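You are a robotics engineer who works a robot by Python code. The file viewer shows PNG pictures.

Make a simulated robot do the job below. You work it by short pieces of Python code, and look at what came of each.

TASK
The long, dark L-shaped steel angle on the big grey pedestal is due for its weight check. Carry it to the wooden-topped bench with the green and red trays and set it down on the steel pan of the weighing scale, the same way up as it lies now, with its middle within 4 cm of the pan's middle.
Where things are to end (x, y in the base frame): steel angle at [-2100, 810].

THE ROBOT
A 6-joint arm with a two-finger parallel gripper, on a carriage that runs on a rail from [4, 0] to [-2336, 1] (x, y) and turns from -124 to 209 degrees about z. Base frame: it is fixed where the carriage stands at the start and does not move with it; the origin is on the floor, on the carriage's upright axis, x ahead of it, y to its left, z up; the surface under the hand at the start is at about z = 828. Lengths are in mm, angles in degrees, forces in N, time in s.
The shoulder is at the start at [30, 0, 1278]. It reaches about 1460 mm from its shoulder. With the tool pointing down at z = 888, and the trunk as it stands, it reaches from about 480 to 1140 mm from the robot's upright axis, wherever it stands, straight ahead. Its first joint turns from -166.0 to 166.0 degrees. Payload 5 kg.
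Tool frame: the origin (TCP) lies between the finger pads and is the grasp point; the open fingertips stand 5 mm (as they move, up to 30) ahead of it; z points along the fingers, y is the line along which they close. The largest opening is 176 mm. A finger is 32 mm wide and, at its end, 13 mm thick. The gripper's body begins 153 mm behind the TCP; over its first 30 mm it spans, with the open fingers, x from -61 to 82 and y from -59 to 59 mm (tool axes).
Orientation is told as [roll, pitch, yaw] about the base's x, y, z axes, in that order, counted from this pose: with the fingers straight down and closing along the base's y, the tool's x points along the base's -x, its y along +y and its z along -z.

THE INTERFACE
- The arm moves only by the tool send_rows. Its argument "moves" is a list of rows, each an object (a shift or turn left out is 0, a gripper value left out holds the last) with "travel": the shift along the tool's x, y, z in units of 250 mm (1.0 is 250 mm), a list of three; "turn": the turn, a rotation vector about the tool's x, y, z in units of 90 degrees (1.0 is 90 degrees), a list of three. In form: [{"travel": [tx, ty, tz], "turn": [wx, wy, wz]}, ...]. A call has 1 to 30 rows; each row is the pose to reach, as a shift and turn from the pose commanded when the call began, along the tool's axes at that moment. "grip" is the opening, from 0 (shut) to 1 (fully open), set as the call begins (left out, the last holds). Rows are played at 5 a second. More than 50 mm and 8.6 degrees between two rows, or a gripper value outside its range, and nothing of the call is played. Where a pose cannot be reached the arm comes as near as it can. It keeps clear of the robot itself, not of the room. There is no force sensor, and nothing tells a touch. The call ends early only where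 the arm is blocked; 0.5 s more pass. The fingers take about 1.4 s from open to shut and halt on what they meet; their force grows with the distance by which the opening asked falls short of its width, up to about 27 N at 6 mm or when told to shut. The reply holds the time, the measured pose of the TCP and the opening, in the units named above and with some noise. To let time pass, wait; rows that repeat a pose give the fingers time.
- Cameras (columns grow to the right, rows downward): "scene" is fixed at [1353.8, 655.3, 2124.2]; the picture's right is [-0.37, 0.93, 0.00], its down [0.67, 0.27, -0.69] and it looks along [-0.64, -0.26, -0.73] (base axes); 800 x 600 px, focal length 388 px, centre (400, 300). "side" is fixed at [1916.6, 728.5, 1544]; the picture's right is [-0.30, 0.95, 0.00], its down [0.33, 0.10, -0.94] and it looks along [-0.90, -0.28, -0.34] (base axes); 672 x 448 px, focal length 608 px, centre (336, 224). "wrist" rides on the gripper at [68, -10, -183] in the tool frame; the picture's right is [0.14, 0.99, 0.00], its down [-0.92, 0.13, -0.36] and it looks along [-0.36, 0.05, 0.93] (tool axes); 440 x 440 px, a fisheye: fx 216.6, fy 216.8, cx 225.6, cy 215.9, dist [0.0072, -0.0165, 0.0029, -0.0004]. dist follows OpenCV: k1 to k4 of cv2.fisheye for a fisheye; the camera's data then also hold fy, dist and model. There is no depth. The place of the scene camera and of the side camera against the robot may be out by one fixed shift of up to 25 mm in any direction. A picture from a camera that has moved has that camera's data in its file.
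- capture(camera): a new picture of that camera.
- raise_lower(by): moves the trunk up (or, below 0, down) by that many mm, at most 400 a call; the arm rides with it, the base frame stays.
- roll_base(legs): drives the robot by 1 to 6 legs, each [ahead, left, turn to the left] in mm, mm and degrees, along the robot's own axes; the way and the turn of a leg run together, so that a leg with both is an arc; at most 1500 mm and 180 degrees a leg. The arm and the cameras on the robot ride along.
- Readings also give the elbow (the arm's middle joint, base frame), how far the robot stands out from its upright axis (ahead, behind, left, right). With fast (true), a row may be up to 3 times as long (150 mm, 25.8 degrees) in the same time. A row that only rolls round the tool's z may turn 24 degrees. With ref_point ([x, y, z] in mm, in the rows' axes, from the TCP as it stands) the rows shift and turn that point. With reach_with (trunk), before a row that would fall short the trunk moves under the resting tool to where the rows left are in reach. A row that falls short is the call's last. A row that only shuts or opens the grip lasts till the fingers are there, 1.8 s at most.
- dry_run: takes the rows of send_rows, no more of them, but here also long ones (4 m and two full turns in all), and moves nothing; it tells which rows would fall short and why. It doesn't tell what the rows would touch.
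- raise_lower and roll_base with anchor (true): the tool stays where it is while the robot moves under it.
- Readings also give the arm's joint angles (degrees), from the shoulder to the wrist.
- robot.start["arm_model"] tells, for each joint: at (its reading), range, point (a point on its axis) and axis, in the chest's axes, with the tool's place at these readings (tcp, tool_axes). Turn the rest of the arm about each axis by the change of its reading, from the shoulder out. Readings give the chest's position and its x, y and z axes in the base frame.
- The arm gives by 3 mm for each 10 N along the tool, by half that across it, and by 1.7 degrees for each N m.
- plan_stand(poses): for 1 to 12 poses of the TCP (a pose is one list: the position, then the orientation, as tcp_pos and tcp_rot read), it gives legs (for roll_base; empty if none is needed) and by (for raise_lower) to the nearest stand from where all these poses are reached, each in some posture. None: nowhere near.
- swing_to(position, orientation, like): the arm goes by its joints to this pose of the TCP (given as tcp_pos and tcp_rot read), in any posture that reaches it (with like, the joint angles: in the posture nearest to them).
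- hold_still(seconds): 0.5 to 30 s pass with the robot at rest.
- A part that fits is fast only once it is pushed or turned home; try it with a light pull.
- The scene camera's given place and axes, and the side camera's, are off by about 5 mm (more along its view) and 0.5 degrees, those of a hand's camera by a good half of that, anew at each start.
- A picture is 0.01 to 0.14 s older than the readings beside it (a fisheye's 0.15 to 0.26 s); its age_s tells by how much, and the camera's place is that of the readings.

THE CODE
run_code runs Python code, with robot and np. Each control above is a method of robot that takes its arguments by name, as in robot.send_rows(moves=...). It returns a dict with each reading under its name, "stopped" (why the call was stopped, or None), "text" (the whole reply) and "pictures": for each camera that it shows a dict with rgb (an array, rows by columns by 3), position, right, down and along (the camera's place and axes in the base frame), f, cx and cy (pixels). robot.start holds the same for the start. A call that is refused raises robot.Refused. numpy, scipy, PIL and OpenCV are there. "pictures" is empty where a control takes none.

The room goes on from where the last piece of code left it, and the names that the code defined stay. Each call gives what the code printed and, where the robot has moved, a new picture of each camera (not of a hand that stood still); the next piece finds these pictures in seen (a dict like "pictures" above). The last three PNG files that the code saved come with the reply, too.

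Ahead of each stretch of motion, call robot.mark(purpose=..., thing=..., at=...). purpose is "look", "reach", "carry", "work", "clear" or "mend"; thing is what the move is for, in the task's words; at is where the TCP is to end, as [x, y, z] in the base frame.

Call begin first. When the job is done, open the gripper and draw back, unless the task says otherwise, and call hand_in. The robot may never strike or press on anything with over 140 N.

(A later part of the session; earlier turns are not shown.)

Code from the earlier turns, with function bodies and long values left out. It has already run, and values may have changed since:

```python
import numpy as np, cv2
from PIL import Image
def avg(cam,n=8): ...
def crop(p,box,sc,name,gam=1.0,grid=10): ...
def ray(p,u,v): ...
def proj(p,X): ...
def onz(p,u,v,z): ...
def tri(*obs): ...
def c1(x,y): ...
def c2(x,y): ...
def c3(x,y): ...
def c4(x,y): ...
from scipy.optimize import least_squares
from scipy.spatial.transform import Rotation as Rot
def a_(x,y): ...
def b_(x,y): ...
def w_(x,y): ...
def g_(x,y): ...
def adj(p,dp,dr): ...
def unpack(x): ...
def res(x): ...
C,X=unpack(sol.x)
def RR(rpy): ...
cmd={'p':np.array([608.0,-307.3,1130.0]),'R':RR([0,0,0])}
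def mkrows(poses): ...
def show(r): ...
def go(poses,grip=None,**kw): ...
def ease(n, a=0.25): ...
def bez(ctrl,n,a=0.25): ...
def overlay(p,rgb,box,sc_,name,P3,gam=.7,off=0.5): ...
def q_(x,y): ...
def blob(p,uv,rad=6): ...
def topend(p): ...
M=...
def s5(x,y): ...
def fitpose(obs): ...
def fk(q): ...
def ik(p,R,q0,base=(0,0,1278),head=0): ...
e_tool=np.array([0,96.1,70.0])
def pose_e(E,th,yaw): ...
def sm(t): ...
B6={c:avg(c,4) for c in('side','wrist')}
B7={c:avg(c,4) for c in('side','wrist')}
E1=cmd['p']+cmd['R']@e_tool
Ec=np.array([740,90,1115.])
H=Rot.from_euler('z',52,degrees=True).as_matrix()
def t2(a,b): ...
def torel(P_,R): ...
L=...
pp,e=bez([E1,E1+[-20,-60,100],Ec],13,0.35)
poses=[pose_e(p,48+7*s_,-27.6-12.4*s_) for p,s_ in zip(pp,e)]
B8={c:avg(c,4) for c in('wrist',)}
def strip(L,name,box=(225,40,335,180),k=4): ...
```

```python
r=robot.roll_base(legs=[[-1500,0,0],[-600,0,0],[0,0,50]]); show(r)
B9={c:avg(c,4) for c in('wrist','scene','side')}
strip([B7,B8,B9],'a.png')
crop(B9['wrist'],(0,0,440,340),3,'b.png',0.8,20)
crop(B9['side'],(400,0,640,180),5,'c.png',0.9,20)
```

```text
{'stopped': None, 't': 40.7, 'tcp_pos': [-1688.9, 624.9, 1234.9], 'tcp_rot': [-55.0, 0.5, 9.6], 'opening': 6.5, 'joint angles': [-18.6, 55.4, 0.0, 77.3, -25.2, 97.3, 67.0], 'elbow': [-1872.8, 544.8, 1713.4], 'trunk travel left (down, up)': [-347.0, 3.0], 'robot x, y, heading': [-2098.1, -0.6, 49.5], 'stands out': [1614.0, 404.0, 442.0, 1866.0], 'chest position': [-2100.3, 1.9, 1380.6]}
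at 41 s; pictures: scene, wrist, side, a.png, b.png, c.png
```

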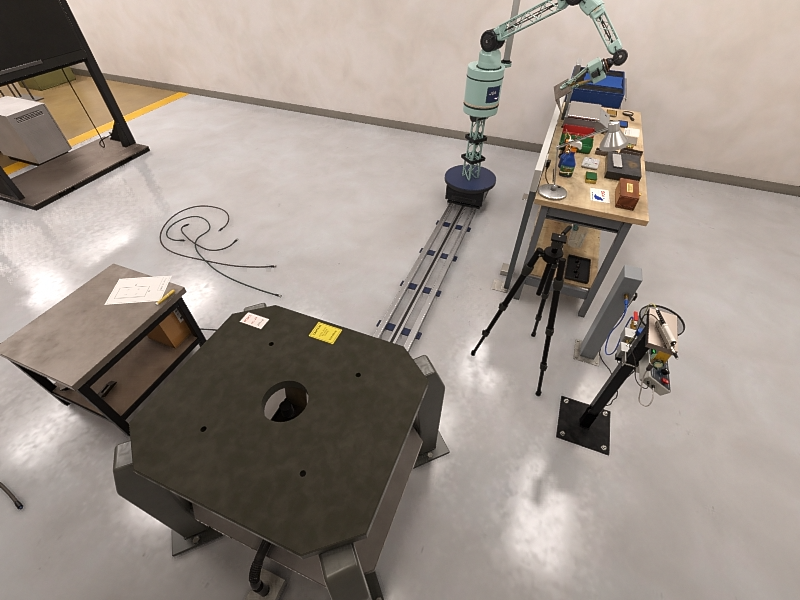

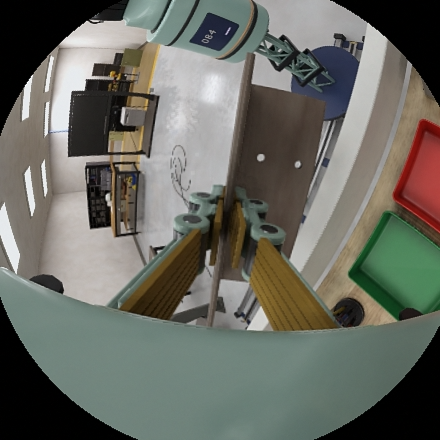

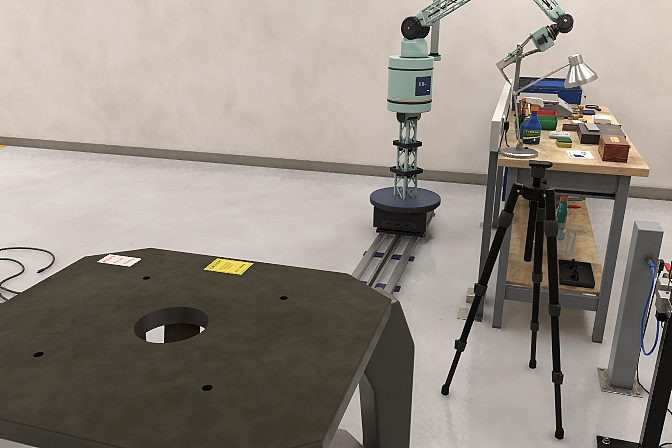

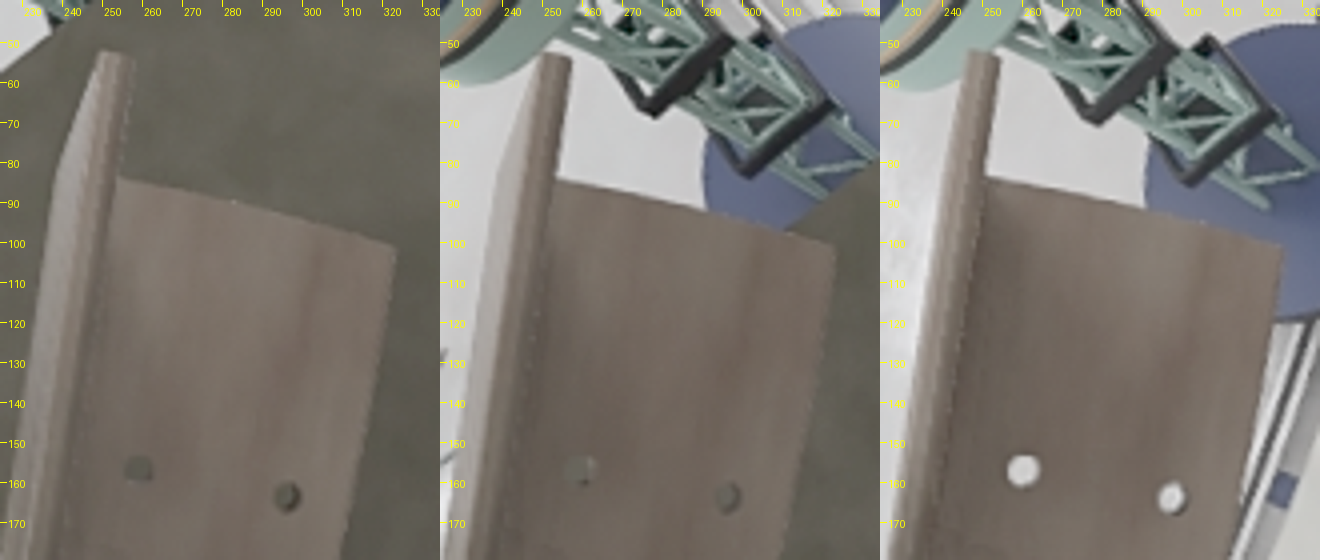

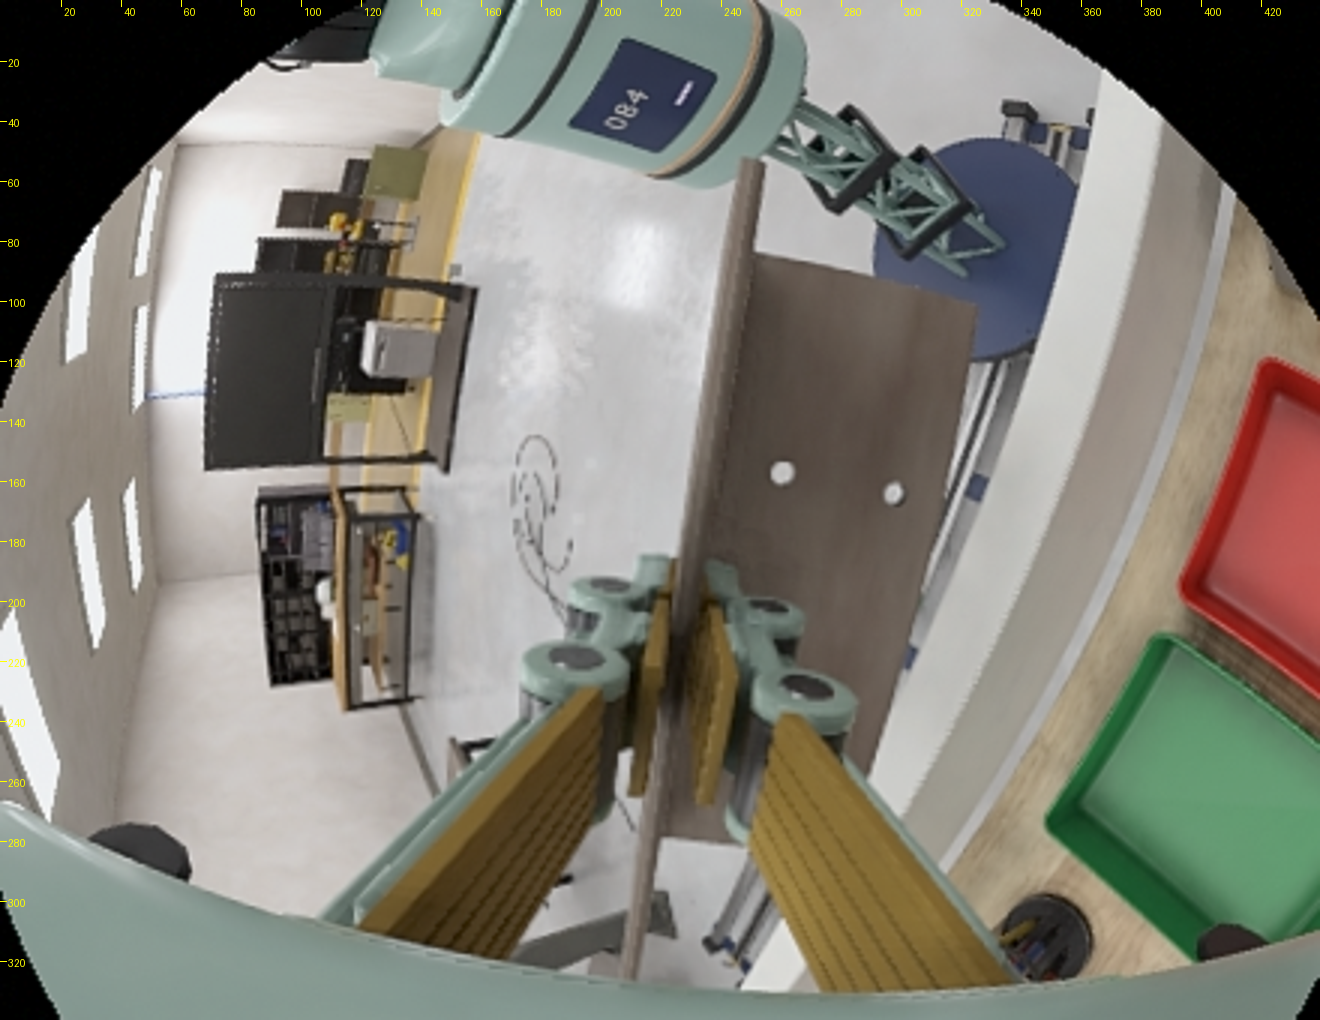

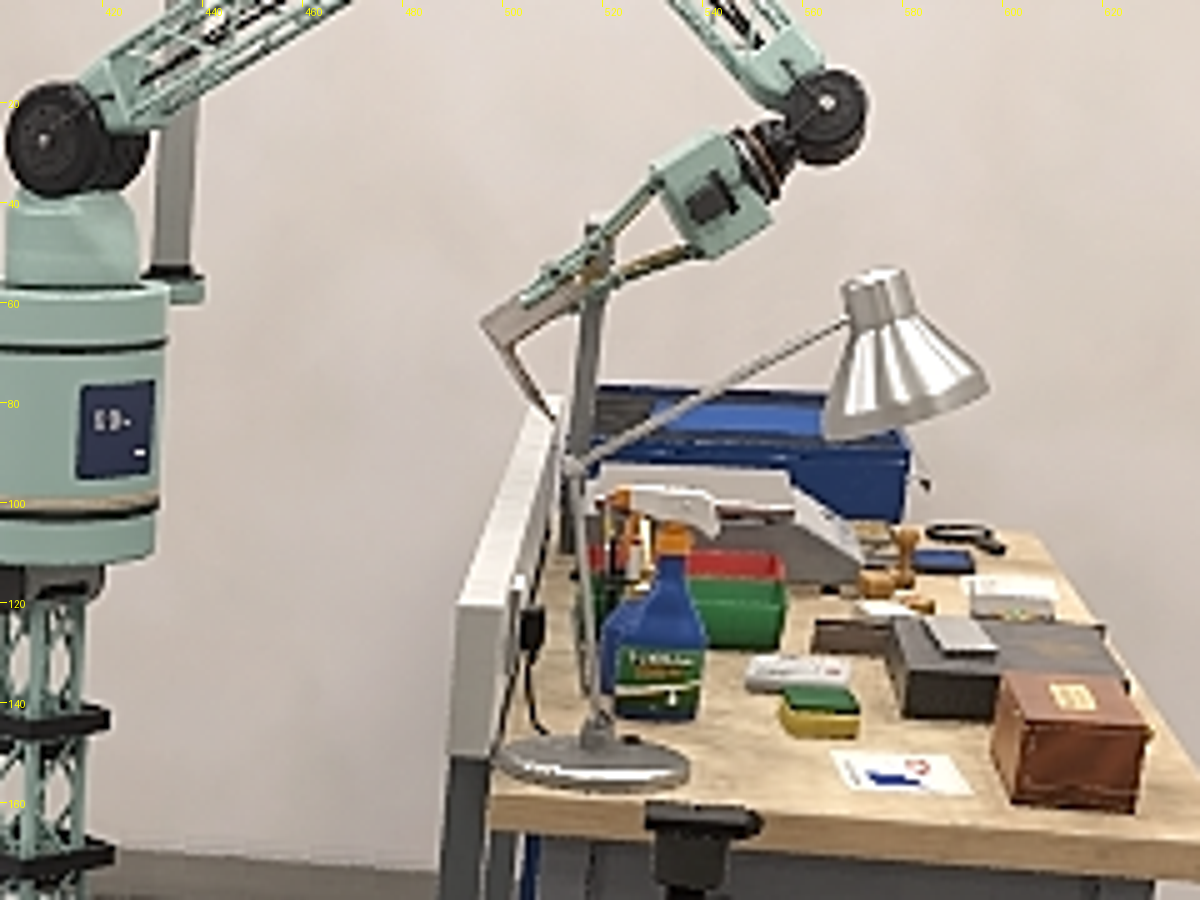

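```python
Hh=Rot.from_euler('z',49.5,degrees=True).as_matrix()
cmd['p']=Hh@(cmd['p']-[0,-1.6,0])+[-2098.1,-0.6,0]; cmd['R']=Hh@cmd['R']; print(cmd['p'])
Ea=cmd['p']+cmd['R']@e_tool
pp,e=bez([Ea,[-1740,860,1112],[-1980,885,1100],[-2100,882,1080],[-2100,882,1040]],17,0.3)
poses=[pose_e(p,55-12*sm(s_*2),9.5*(1-sm(s_*1.5))) for p,s_ in zip(pp,e)]
q=np.array(r['joint angles'])
for (P_,R),p in zip(poses,pp):
    q,err=ik(P_,R,q,base=(-2099,0,1379),head=49.5)
    print(p.round(0),'lead heel',(P_+R@[130,-4,70]).round(0),q.round(0),round(err,1))
print(robot.dry_run(moves=mkrows(poses))['text'])
```

```text
[-1687.53   623.78  1233.87]
[-1688.   626.  1115.] lead heel [-1807.   548.  1197.] [-19.  56.   0.  77. -25.  98.  67.] 0.0
[-1692.   639.  1115.] lead heel [-1810.   561.  1197.] [-19.  56.   0.  75. -25.  99.  67.] 0.0
[-1698.   661.  1114.] lead heel [-1817.   582.  1196.] [-20.  58.   0.  71. -24. 100.  67.] 0.0
[-1711.   690.  1114.] lead heel [-1830.   611.  1194.] [-21.  59.   0.  68. -23. 102.  67.] 0.0
[-1731.   725.  1113.] lead heel [-1852.   646.  1190.] [-22.  60.   0.  64. -20. 103.  68.] 0.0
[-1759.   761.  1111.] lead heel [-1882.   681.  1185.] [-23.  61.   0.  60. -17. 104.  70.] 0.0
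[-1793.   792.  1109.] lead heel [-1918.   712.  1179.] [-25.  61.   0.  58. -14. 103.  73.] 0.0
[-1831.   818.  1106.] lead heel [-1959.   740.  1174.] [-27.  62.   0.  57. -11. 104.  76.] 0.0
[-1872.   838.  1102.] lead heel [-2001.   763.  1171.] [-29.  63.   0.  54.  -9. 106.  79.] 0.0
[-1915.   854.  1098.] lead heel [-2045.   781.  1166.] [-32.  64.   0.  51.  -6. 107.  81.] 0.0
[-1959.   866.  1093.] lead heel [-2089.   793.  1161.] [-34.  65.   0.  49.  -5. 108.  84.] 0.0
[-2004.   875.  1086.] lead heel [-2134.   802.  1154.] [-36.  66.   0.  48.  -3. 108.  86.] 0.0
[-2043.   880.  1077.] lead heel [-2173.   806.  1145.] [-39.  67.   0.  48.  -1. 108.  88.] 0.0
[-2073.   882.  1067.] lead heel [-2203.   808.  1135.] [-40.  68.   0.  47.  -0. 108.  90.] 0.0
[-2092.   882.  1055.] lead heel [-2222.   809.  1124.] [-41.  68.   0.  47.   0. 107.  91.] 0.0
[-2099.   882.  1044.] lead heel [-2229.   809.  1113.] [-42.  69.   0.  47.   1. 107.  91.] 0.0
[-2100.   882.  1040.] lead heel [-2230.   809.  1108.] [-42.  69.   0.  47.   1. 107.  91.] 0.0
every row is in reach
at 41 s; pictures: scene, wrist, side
```

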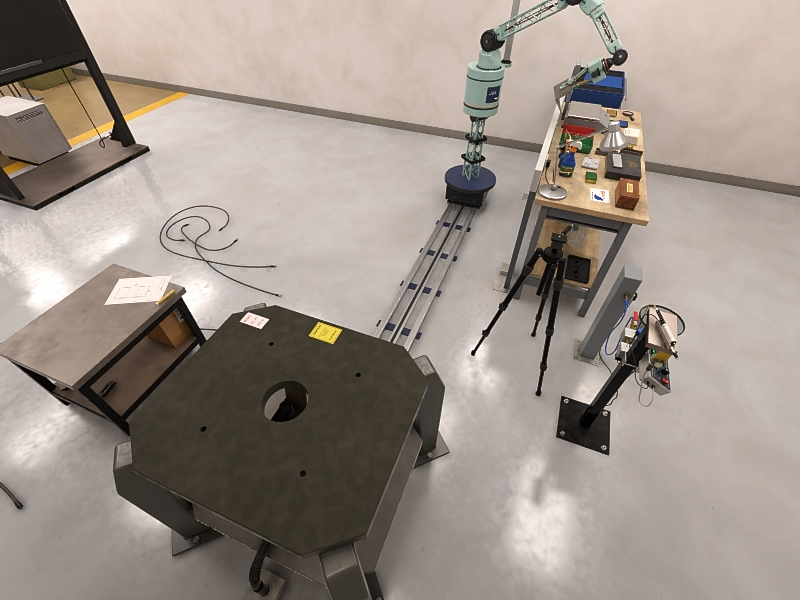

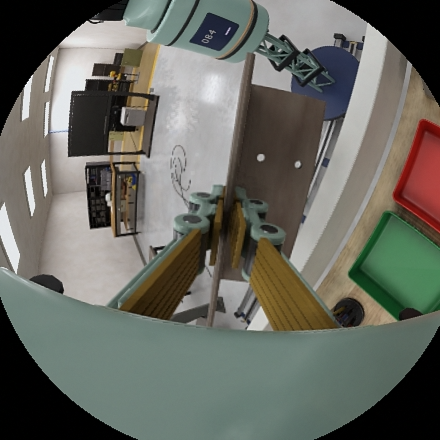

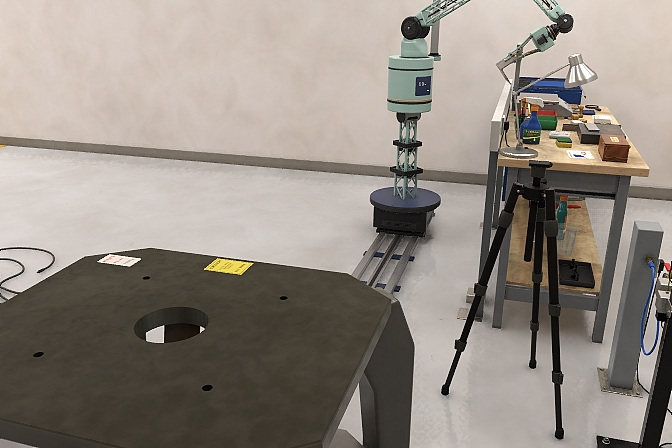

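```python
r=go(poses,grip=0.0); print(cmd['p'])
B10={c:avg(c,4) for c in('wrist','scene','side')}
crop(B10['wrist'],(0,0,440,340),3,'a.png',0.9,20)
crop(B10['side'],(490,10,620,130),9,'b.png',0.9,10)
crop(B10['scene'],(550,40,650,140),10,'c.png',0.9,10)
```

```text
{'stopped': None, 't': 44.6, 'tcp_pos': [-2102.0, 860.3, 1161.7], 'tcp_rot': [-43.4, 0.5, 0.1], 'opening': 6.5, 'joint angles': [-41.4, 69.1, 0.0, 47.0, 1.1, 107.3, 90.7], 'elbow': [-2092.2, 648.2, 1568.5], "joints allow a turn about the tool's z of": [80.0, -260.0], 'trunk travel left (down, up)': [-347.0, 3.0], 'robot x, y, heading': [-2098.0, -0.6, 49.5], 'stands out': [1614.0, 404.0, 773.0, 1866.0], 'chest position': [-2100.7, 2.1, 1380.7]}
[-2100.     859.46  1156.73]
at 45 s; pictures: scene, wrist, side, a.png, b.png, c.png
```

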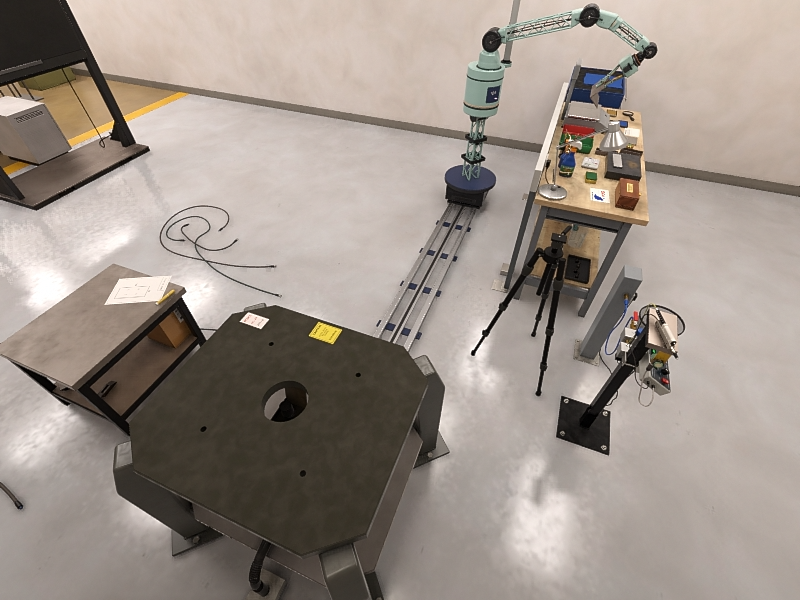

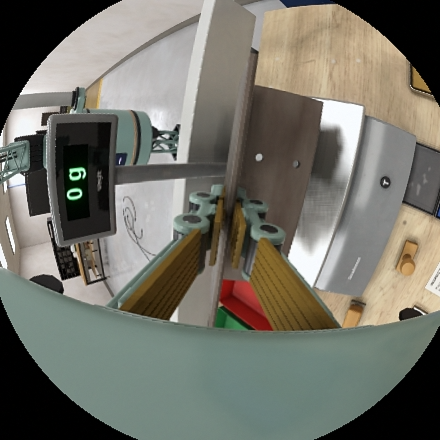

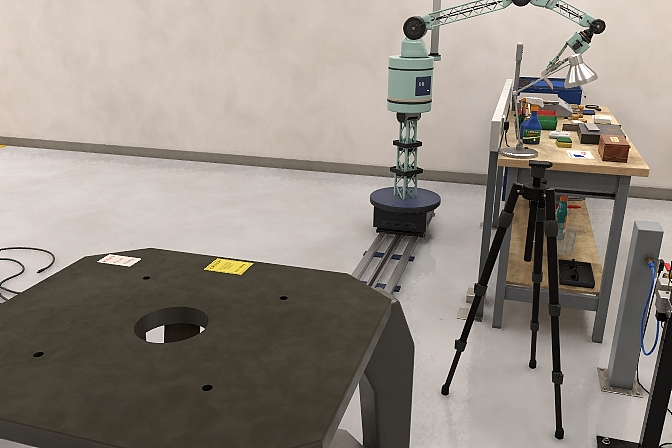

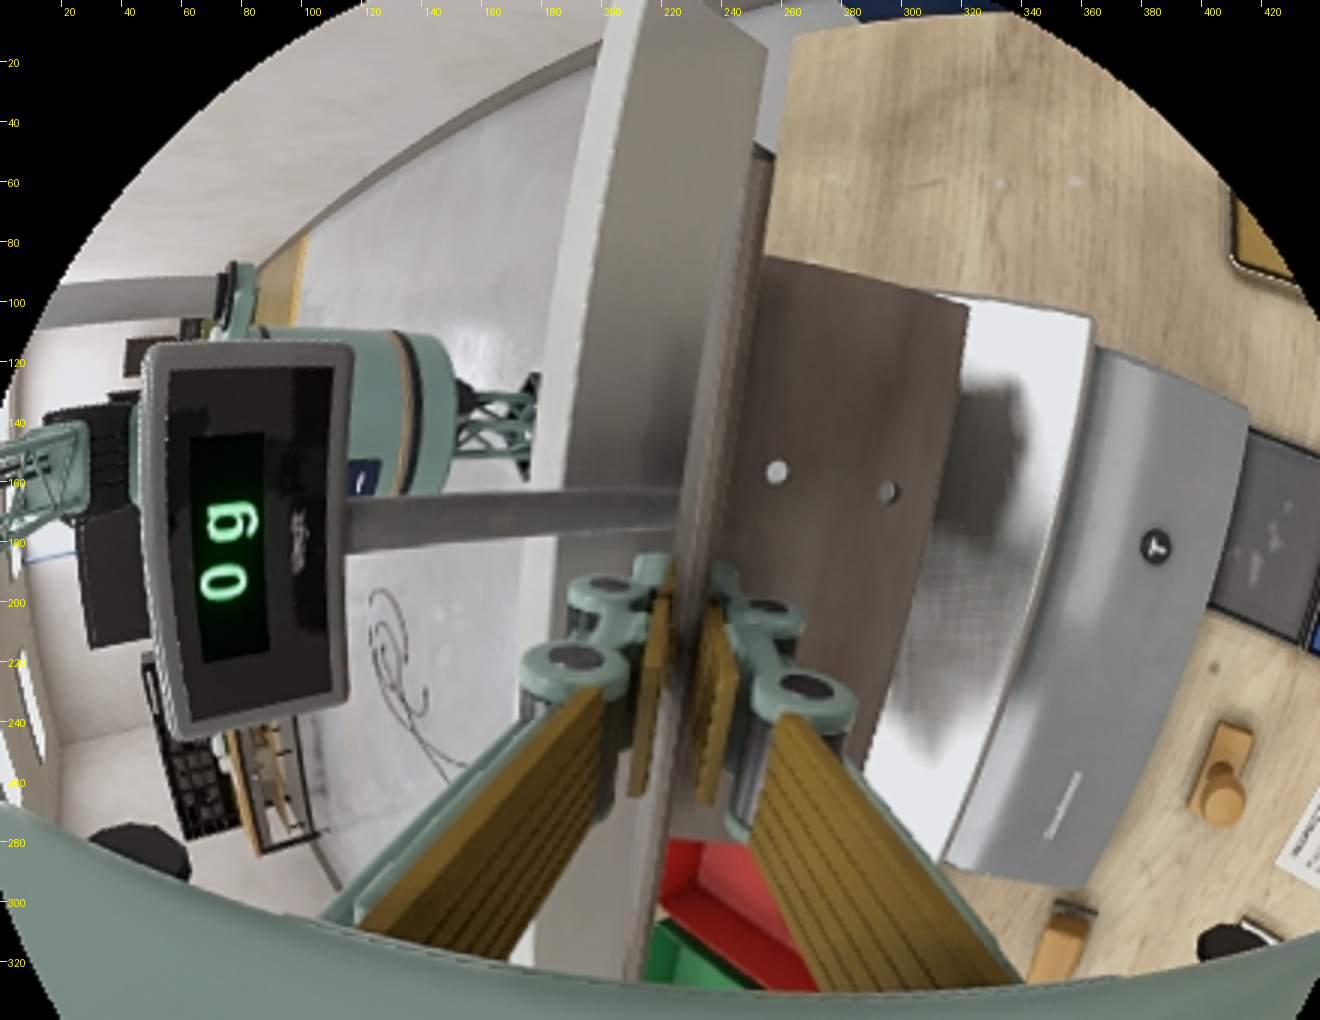

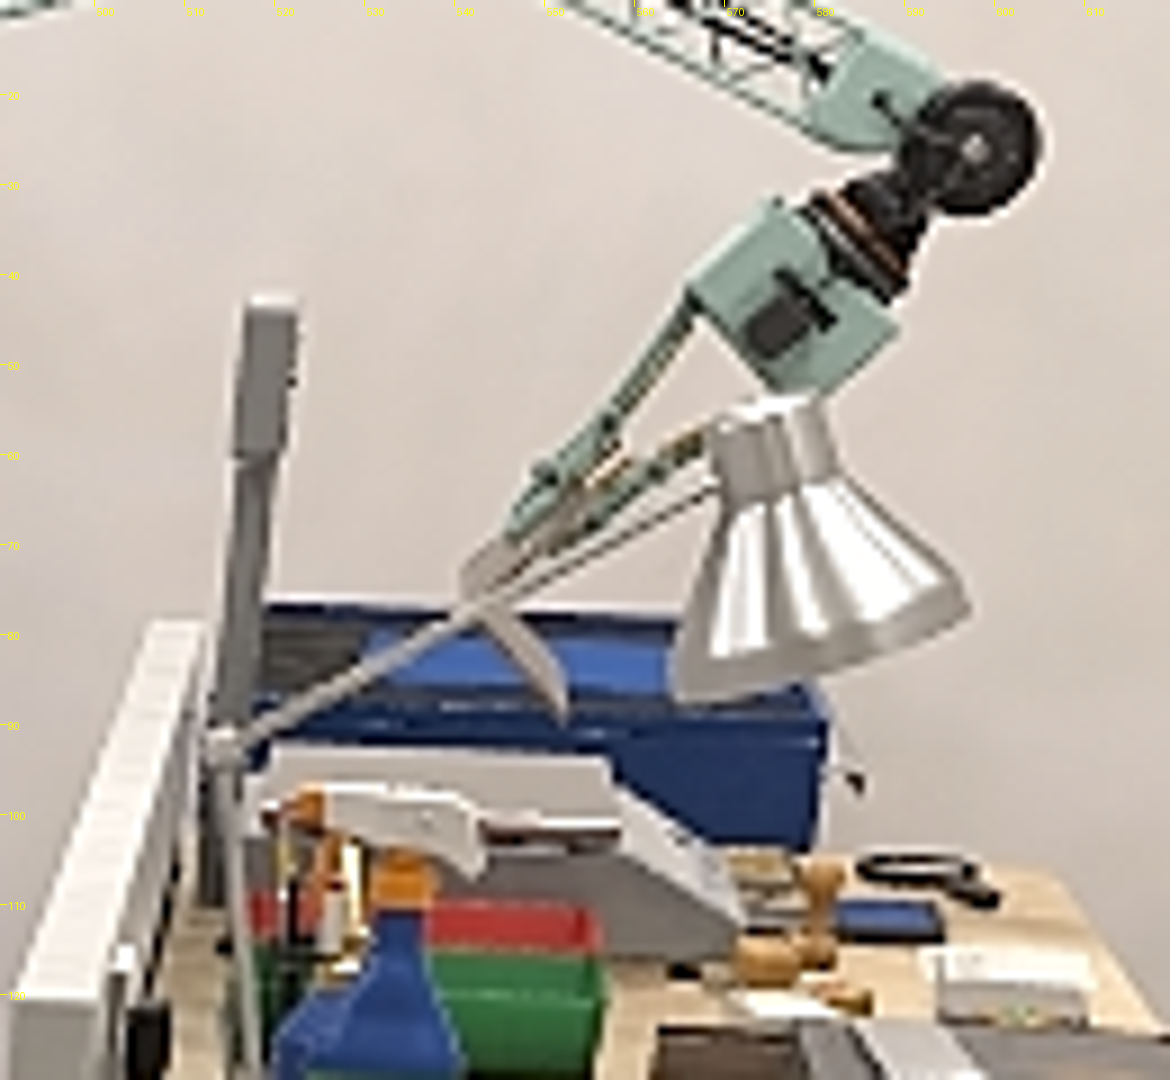

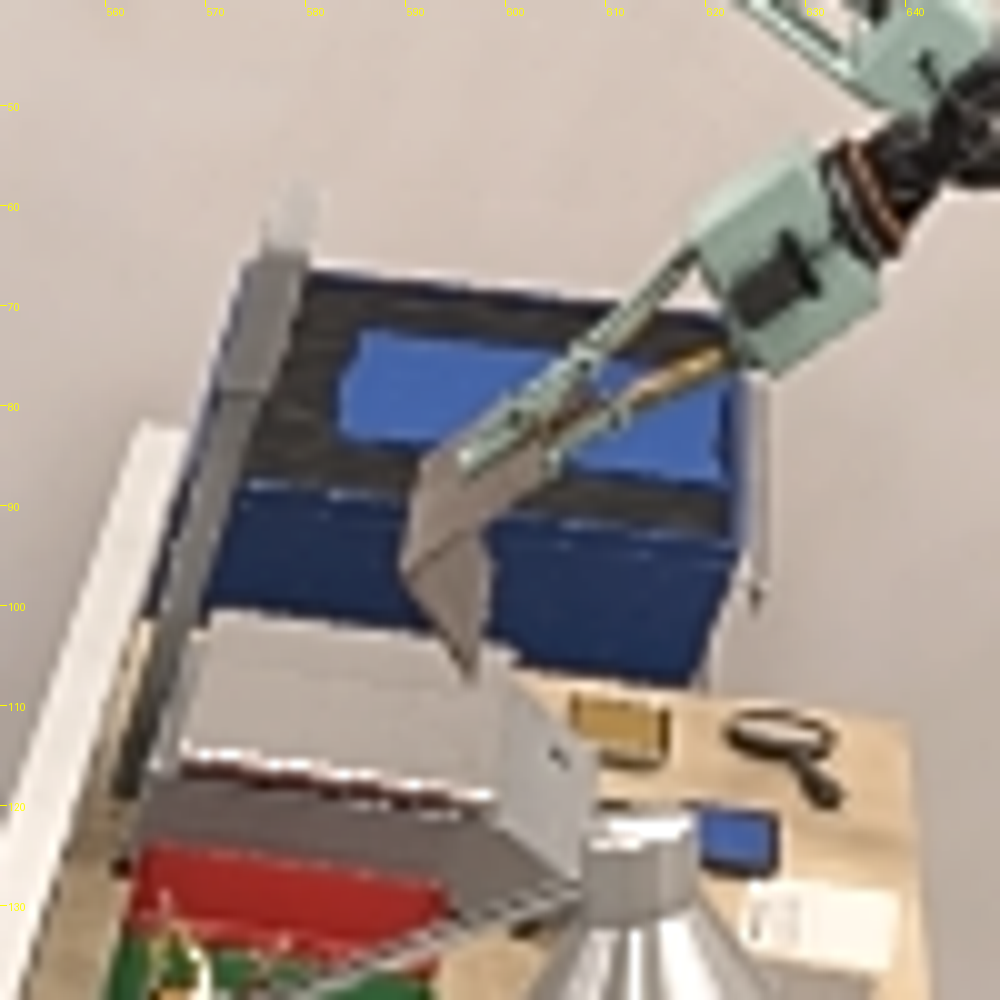

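```python
W=B10['wrist']
def w3(x,y): return (x/3-.5,y/3-.5)
def s9(x,y): return (490+x/9,10+y/9)   # incl. +0.5 convention
def c10(x,y): return (550+x/10,40+y/10)
Tm=np.array(r['tcp_pos']);Rm=RR(r['tcp_rot'])
# angle in hand, wrist only
obs_wr={'h2':w3(777,472),'h4':w3(889,492),'topfar':w3(764,159),'flatfar':w3(970,307)}
print('near edge corner pred',proj(C['sd'],Tm+Rm@[-123,96,72]),s9(564,725),proj(C['sc'],Tm+Rm@[-123,96,72]),c10(472,684))
print('near heel pred',proj(C['sd'],Tm+Rm@[-123,-4,70]),s9(470,612),proj(C['sc'],Tm+Rm@[-123,-4,70]),c10(400,570))
def f(x):
    R=Rm@Rot.from_euler('xyz',x[3:],degrees=True).as_matrix()@np.diag([1,1,-1]); o=Tm+Rm@x[:3]
    rr=[proj(W,o+R@np.array(M[k]))-np.array(uv) for k,uv in obs_wr.items()]
    return np.r_[np.concatenate(rr),x[5]/0.3]
so=least_squares(f,[3,-1,70,0,0,0]); print(so.x,np.abs(so.fun).max())
Ri=Rot.from_euler('xyz',so.x[3:],degrees=True).as_matrix()@np.diag([1,1,-1]); print('edge tool',so.x[:3]+Ri@[0,97.3,0],'top',so.x[:3]+Ri@[0,0,101.3])
print('pan FR',tri((W,*w3(1092,317)),(C['sd'],557.5,94),(C['sc'],601.5,105)))
print('pan NR',tri((W,*w3(941,861)),(C['sd'],559,101.5),(C['sc'],599.5,119.5)))
for z in(972,979,986): print(z,onz(W,*w3(1092,317),z),onz(W,*w3(941,861),z))
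print('disp top near',tri((W,*w3(176,742)),(C['sd'],*s9(298,305)),(C['sc'],*c10(310,252))))
print('disp bot near',tri((W,*w3(349,704)),(C['sd'],*s9(285,458)),(C['sc'],*c10(270,393))))
o,d=ray(W,*w3(145,345)); print('disp top far',o+d*(680-o[1])/d[1])
crop(W,(280,80,400,310),5,'a.png',1.0,10)
```

```text
near edge corner pred [552.61  89.82] (552.6666666666666, 90.55555555555556) [596.89 107.98] (597.2, 108.4)
near heel pred [541.46  77.35] (542.2222222222222, 78.0) [590.06  96.48] (590.0, 97.0)
[ 5.69  0.28 67.62  1.31  0.54  0.02] 0.3847184198031073
edge tool [ 5.68 97.56 69.84] top [  4.73   2.6  -33.65]
pan FR (array([-2257.9,   925.1,   980.7]), [0.9, 1.8, 1.5])
pan NR (array([-1959.4,   924.4,   976.1]), [0.9, 2.4, 2.2])
972 [-2260.45   924.59   972.  ] [-1957.33   924.53   972.  ]
979 [-2258.5    925.76   979.  ] [-1961.84   925.71   979.  ]
986 [-2256.55   926.94   986.  ] [-1966.35   926.88   986.  ]
disp top near (array([-2012.2,   685.3,  1296.5]), [0.6, 2.7, 3.0])
disp bot near (array([-2013. ,   687. ,  1202.4]), [0.7, 1.3, 0.8])
disp top far [-2188.41   680.    1299.35]
at 45 s; pictures: a.png
```

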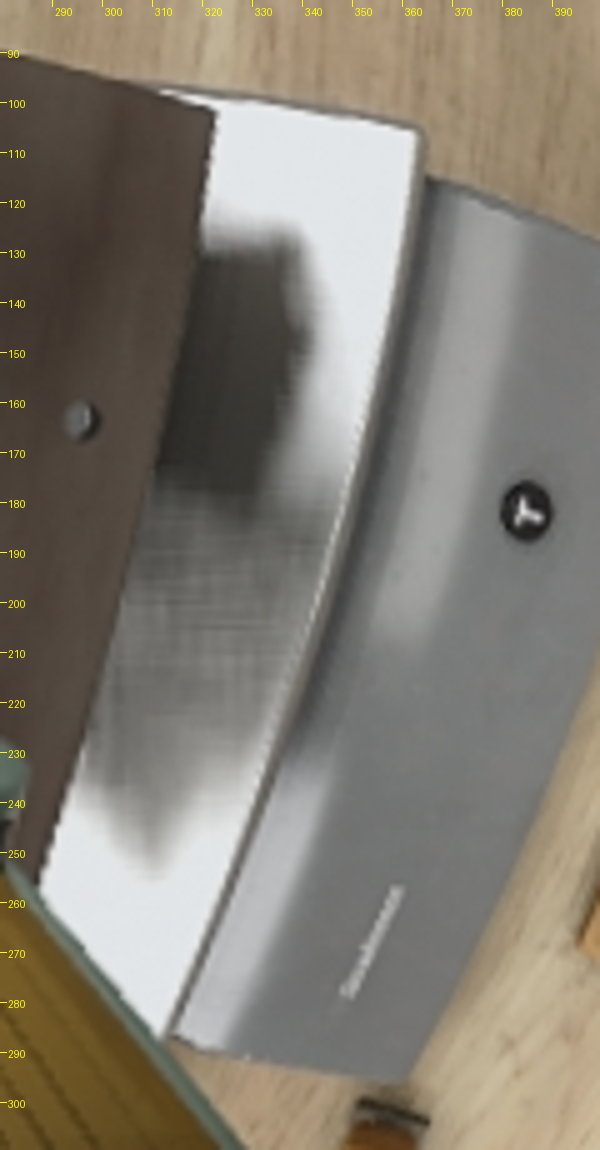

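```python
e_tool=np.array([0,97,70.5])
Eh=cmd['p']+cmd['R']@e_tool; Et=np.array([-2097,878,974.5])
pp,e=bez([Eh,Et+[0,0,30],Et],8,0.45)
poses=[pose_e(p,43-6*s_,0) for p,s_ in zip(pp,e)]
r=go(poses,grip=0.0); print(cmd['p'])
print('edge measured',np.array(r['tcp_pos'])+RR(r['tcp_rot'])@e_tool)
B11={c:avg(c,4) for c in('wrist','side')}
crop(B11['wrist'],(0,0,440,340),3,'a.png',0.9,20)
crop(B11['side'],(490,10,620,130),8,'b.png',0.9,10)
```

```text
{'stopped': None, 't': 46.6, 'tcp_pos': [-2101.1, 844.6, 1099.6], 'tcp_rot': [-37.1, 0.3, 0.1], 'opening': 6.5, 'joint angles': [-41.4, 66.1, 0.0, 59.5, 0.8, 91.4, 90.7], 'elbow': [-2094.9, 638.0, 1601.8], "joints allow a turn about the tool's z of": [80.0, -260.0], 'trunk travel left (down, up)': [-347.0, 3.0], 'robot x, y, heading': [-2098.1, -0.6, 49.5], 'stands out': [1614.0, 404.0, 745.0, 1867.0], 'chest position': [-2102.0, 1.6, 1380.2]}
[-2097.     842.96  1089.18]
edge measured [-2101.76   879.44   984.86]
at 47 s; pictures: scene, wrist, side, a.png, b.png
```

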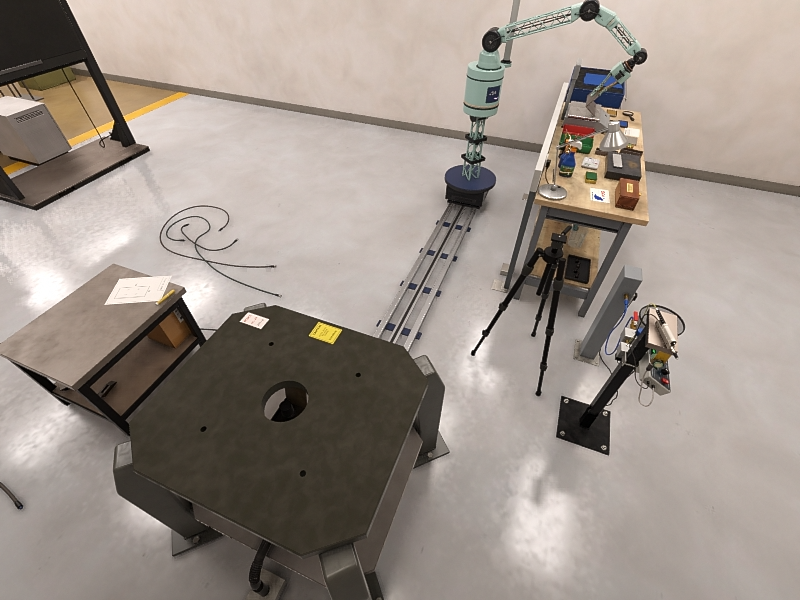

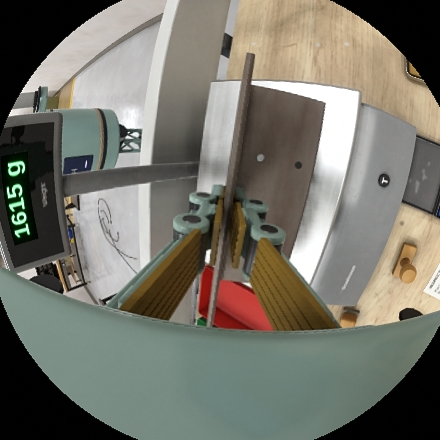

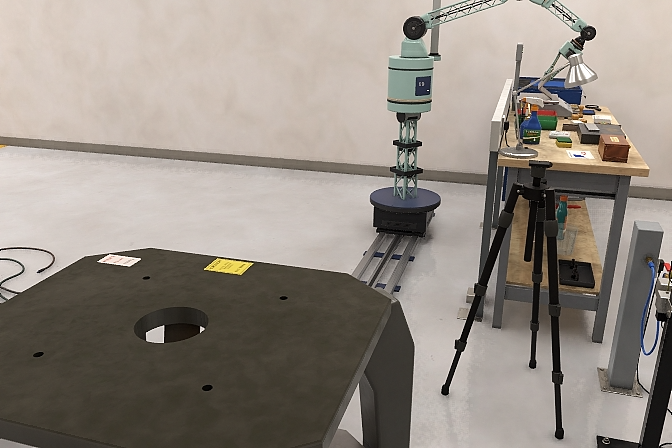

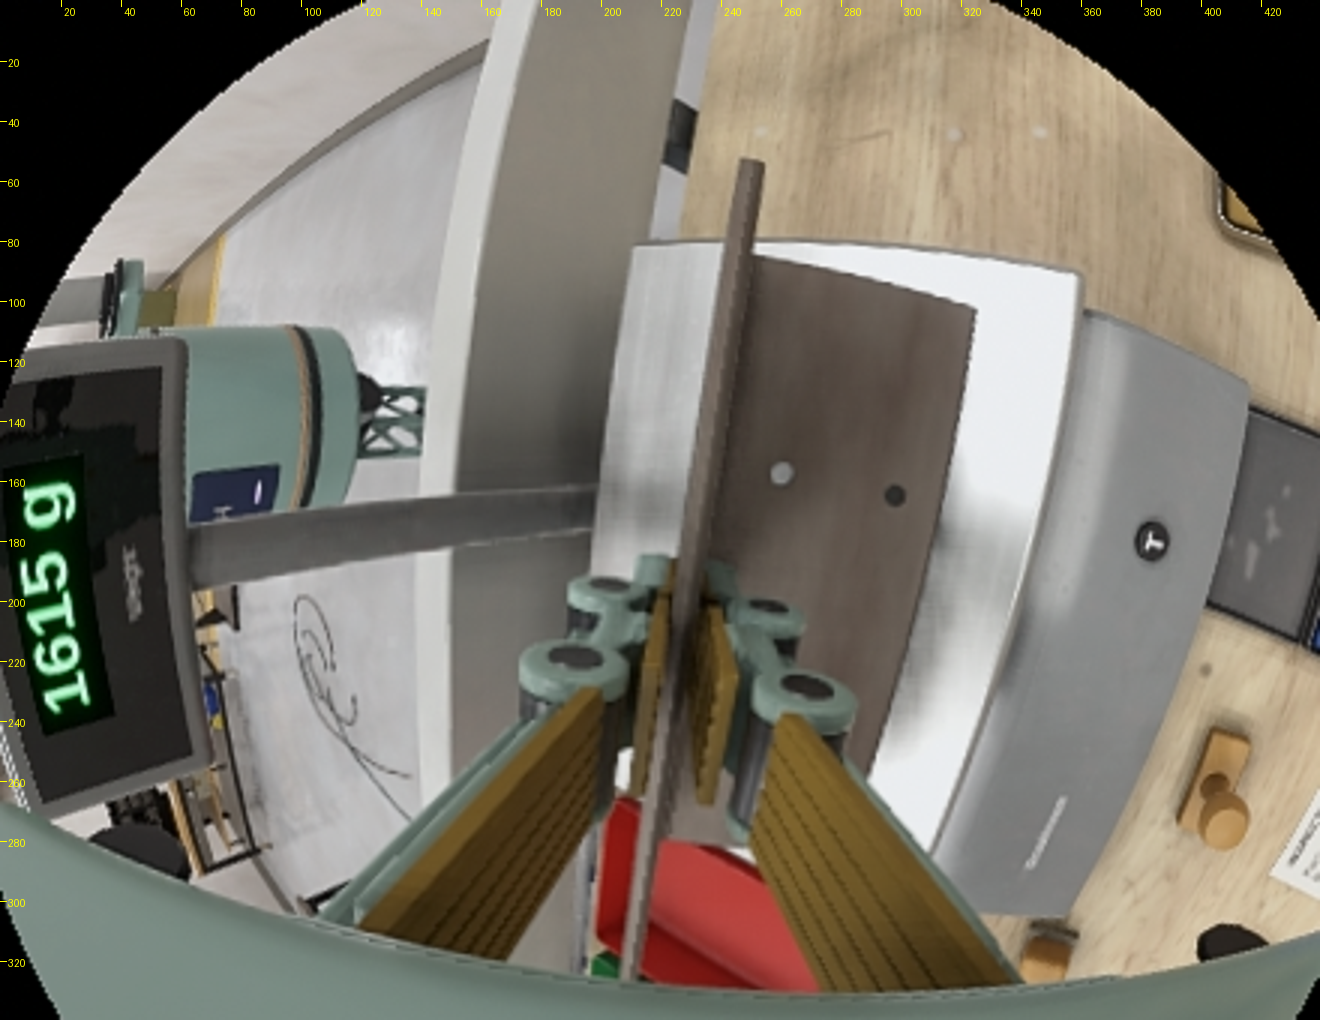

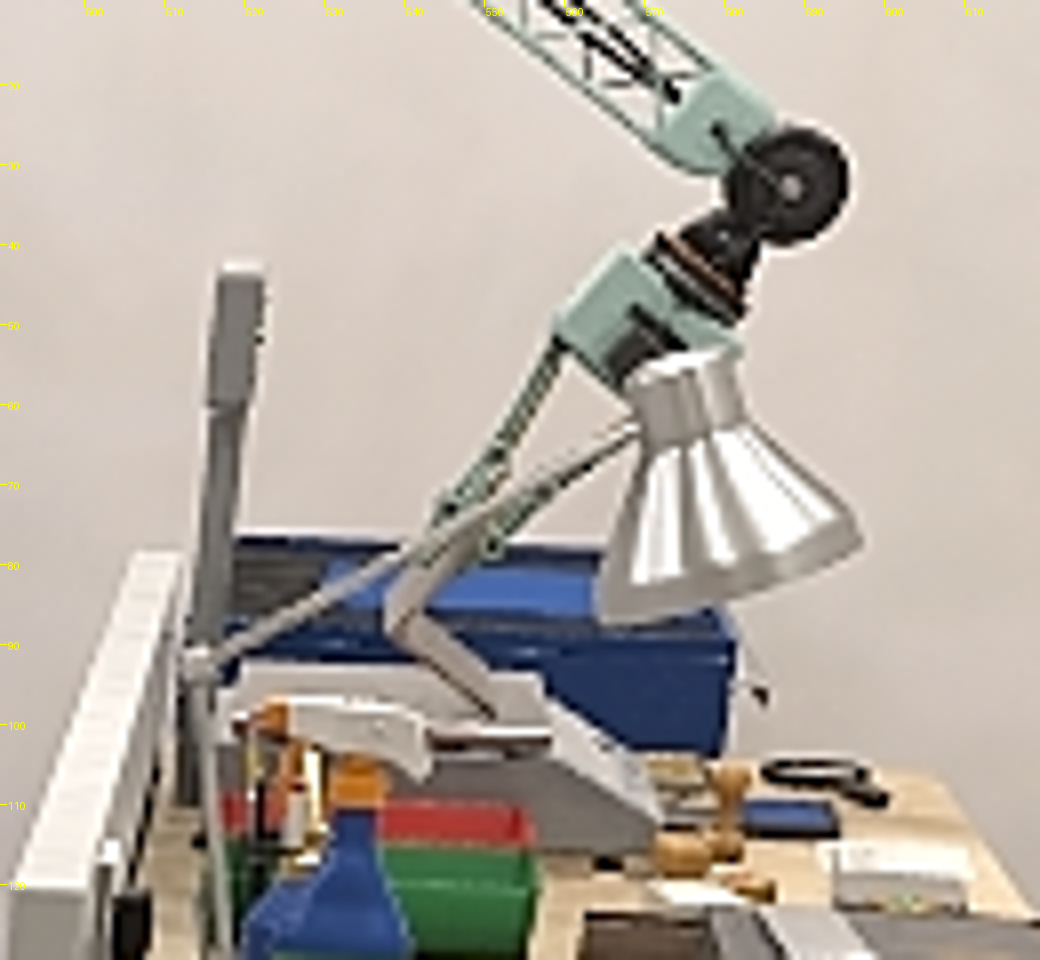

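```python
poses=[pose_e(Et+np.array([0,0,1.5])*sm(s_*3),37*(1-s_),0) for s_ in ease(12,0.4)]
r=go(poses,grip=0.0); print(cmd['p'])
print('edge measured',np.array(r['tcp_pos'])+RR(r['tcp_rot'])@e_tool)
B12={c:avg(c,4) for c in('wrist','side','scene')}
crop(B12['wrist'],(0,0,440,340),3,'a.png',0.9,20)
crop(B12['side'],(490,10,620,130),8,'b.png',0.9,10)
```

```text
{'stopped': None, 't': 49.2, 'tcp_pos': [-2100.4, 781.4, 1054.7], 'tcp_rot': [-0.6, 0.5, 0.1], 'opening': 6.5, 'joint angles': [-41.6, 47.3, 0.0, 105.6, 0.9, 27.7, 90.4], 'elbow': [-2091.4, 531.4, 1785.4], "joints allow a turn about the tool's z of": [80.0, -260.0], 'trunk travel left (down, up)': [-347.0, 3.0], 'robot x, y, heading': [-2098.1, -0.6, 49.5], 'stands out': [1614.0, 404.0, 577.0, 1867.0], 'chest position': [-2101.9, 1.7, 1380.1]}
[-2097.    781.   1046.5]
edge measured [-2101.19   877.66   983.19]
at 49 s; pictures: scene, wrist, side, a.png, b.png
```

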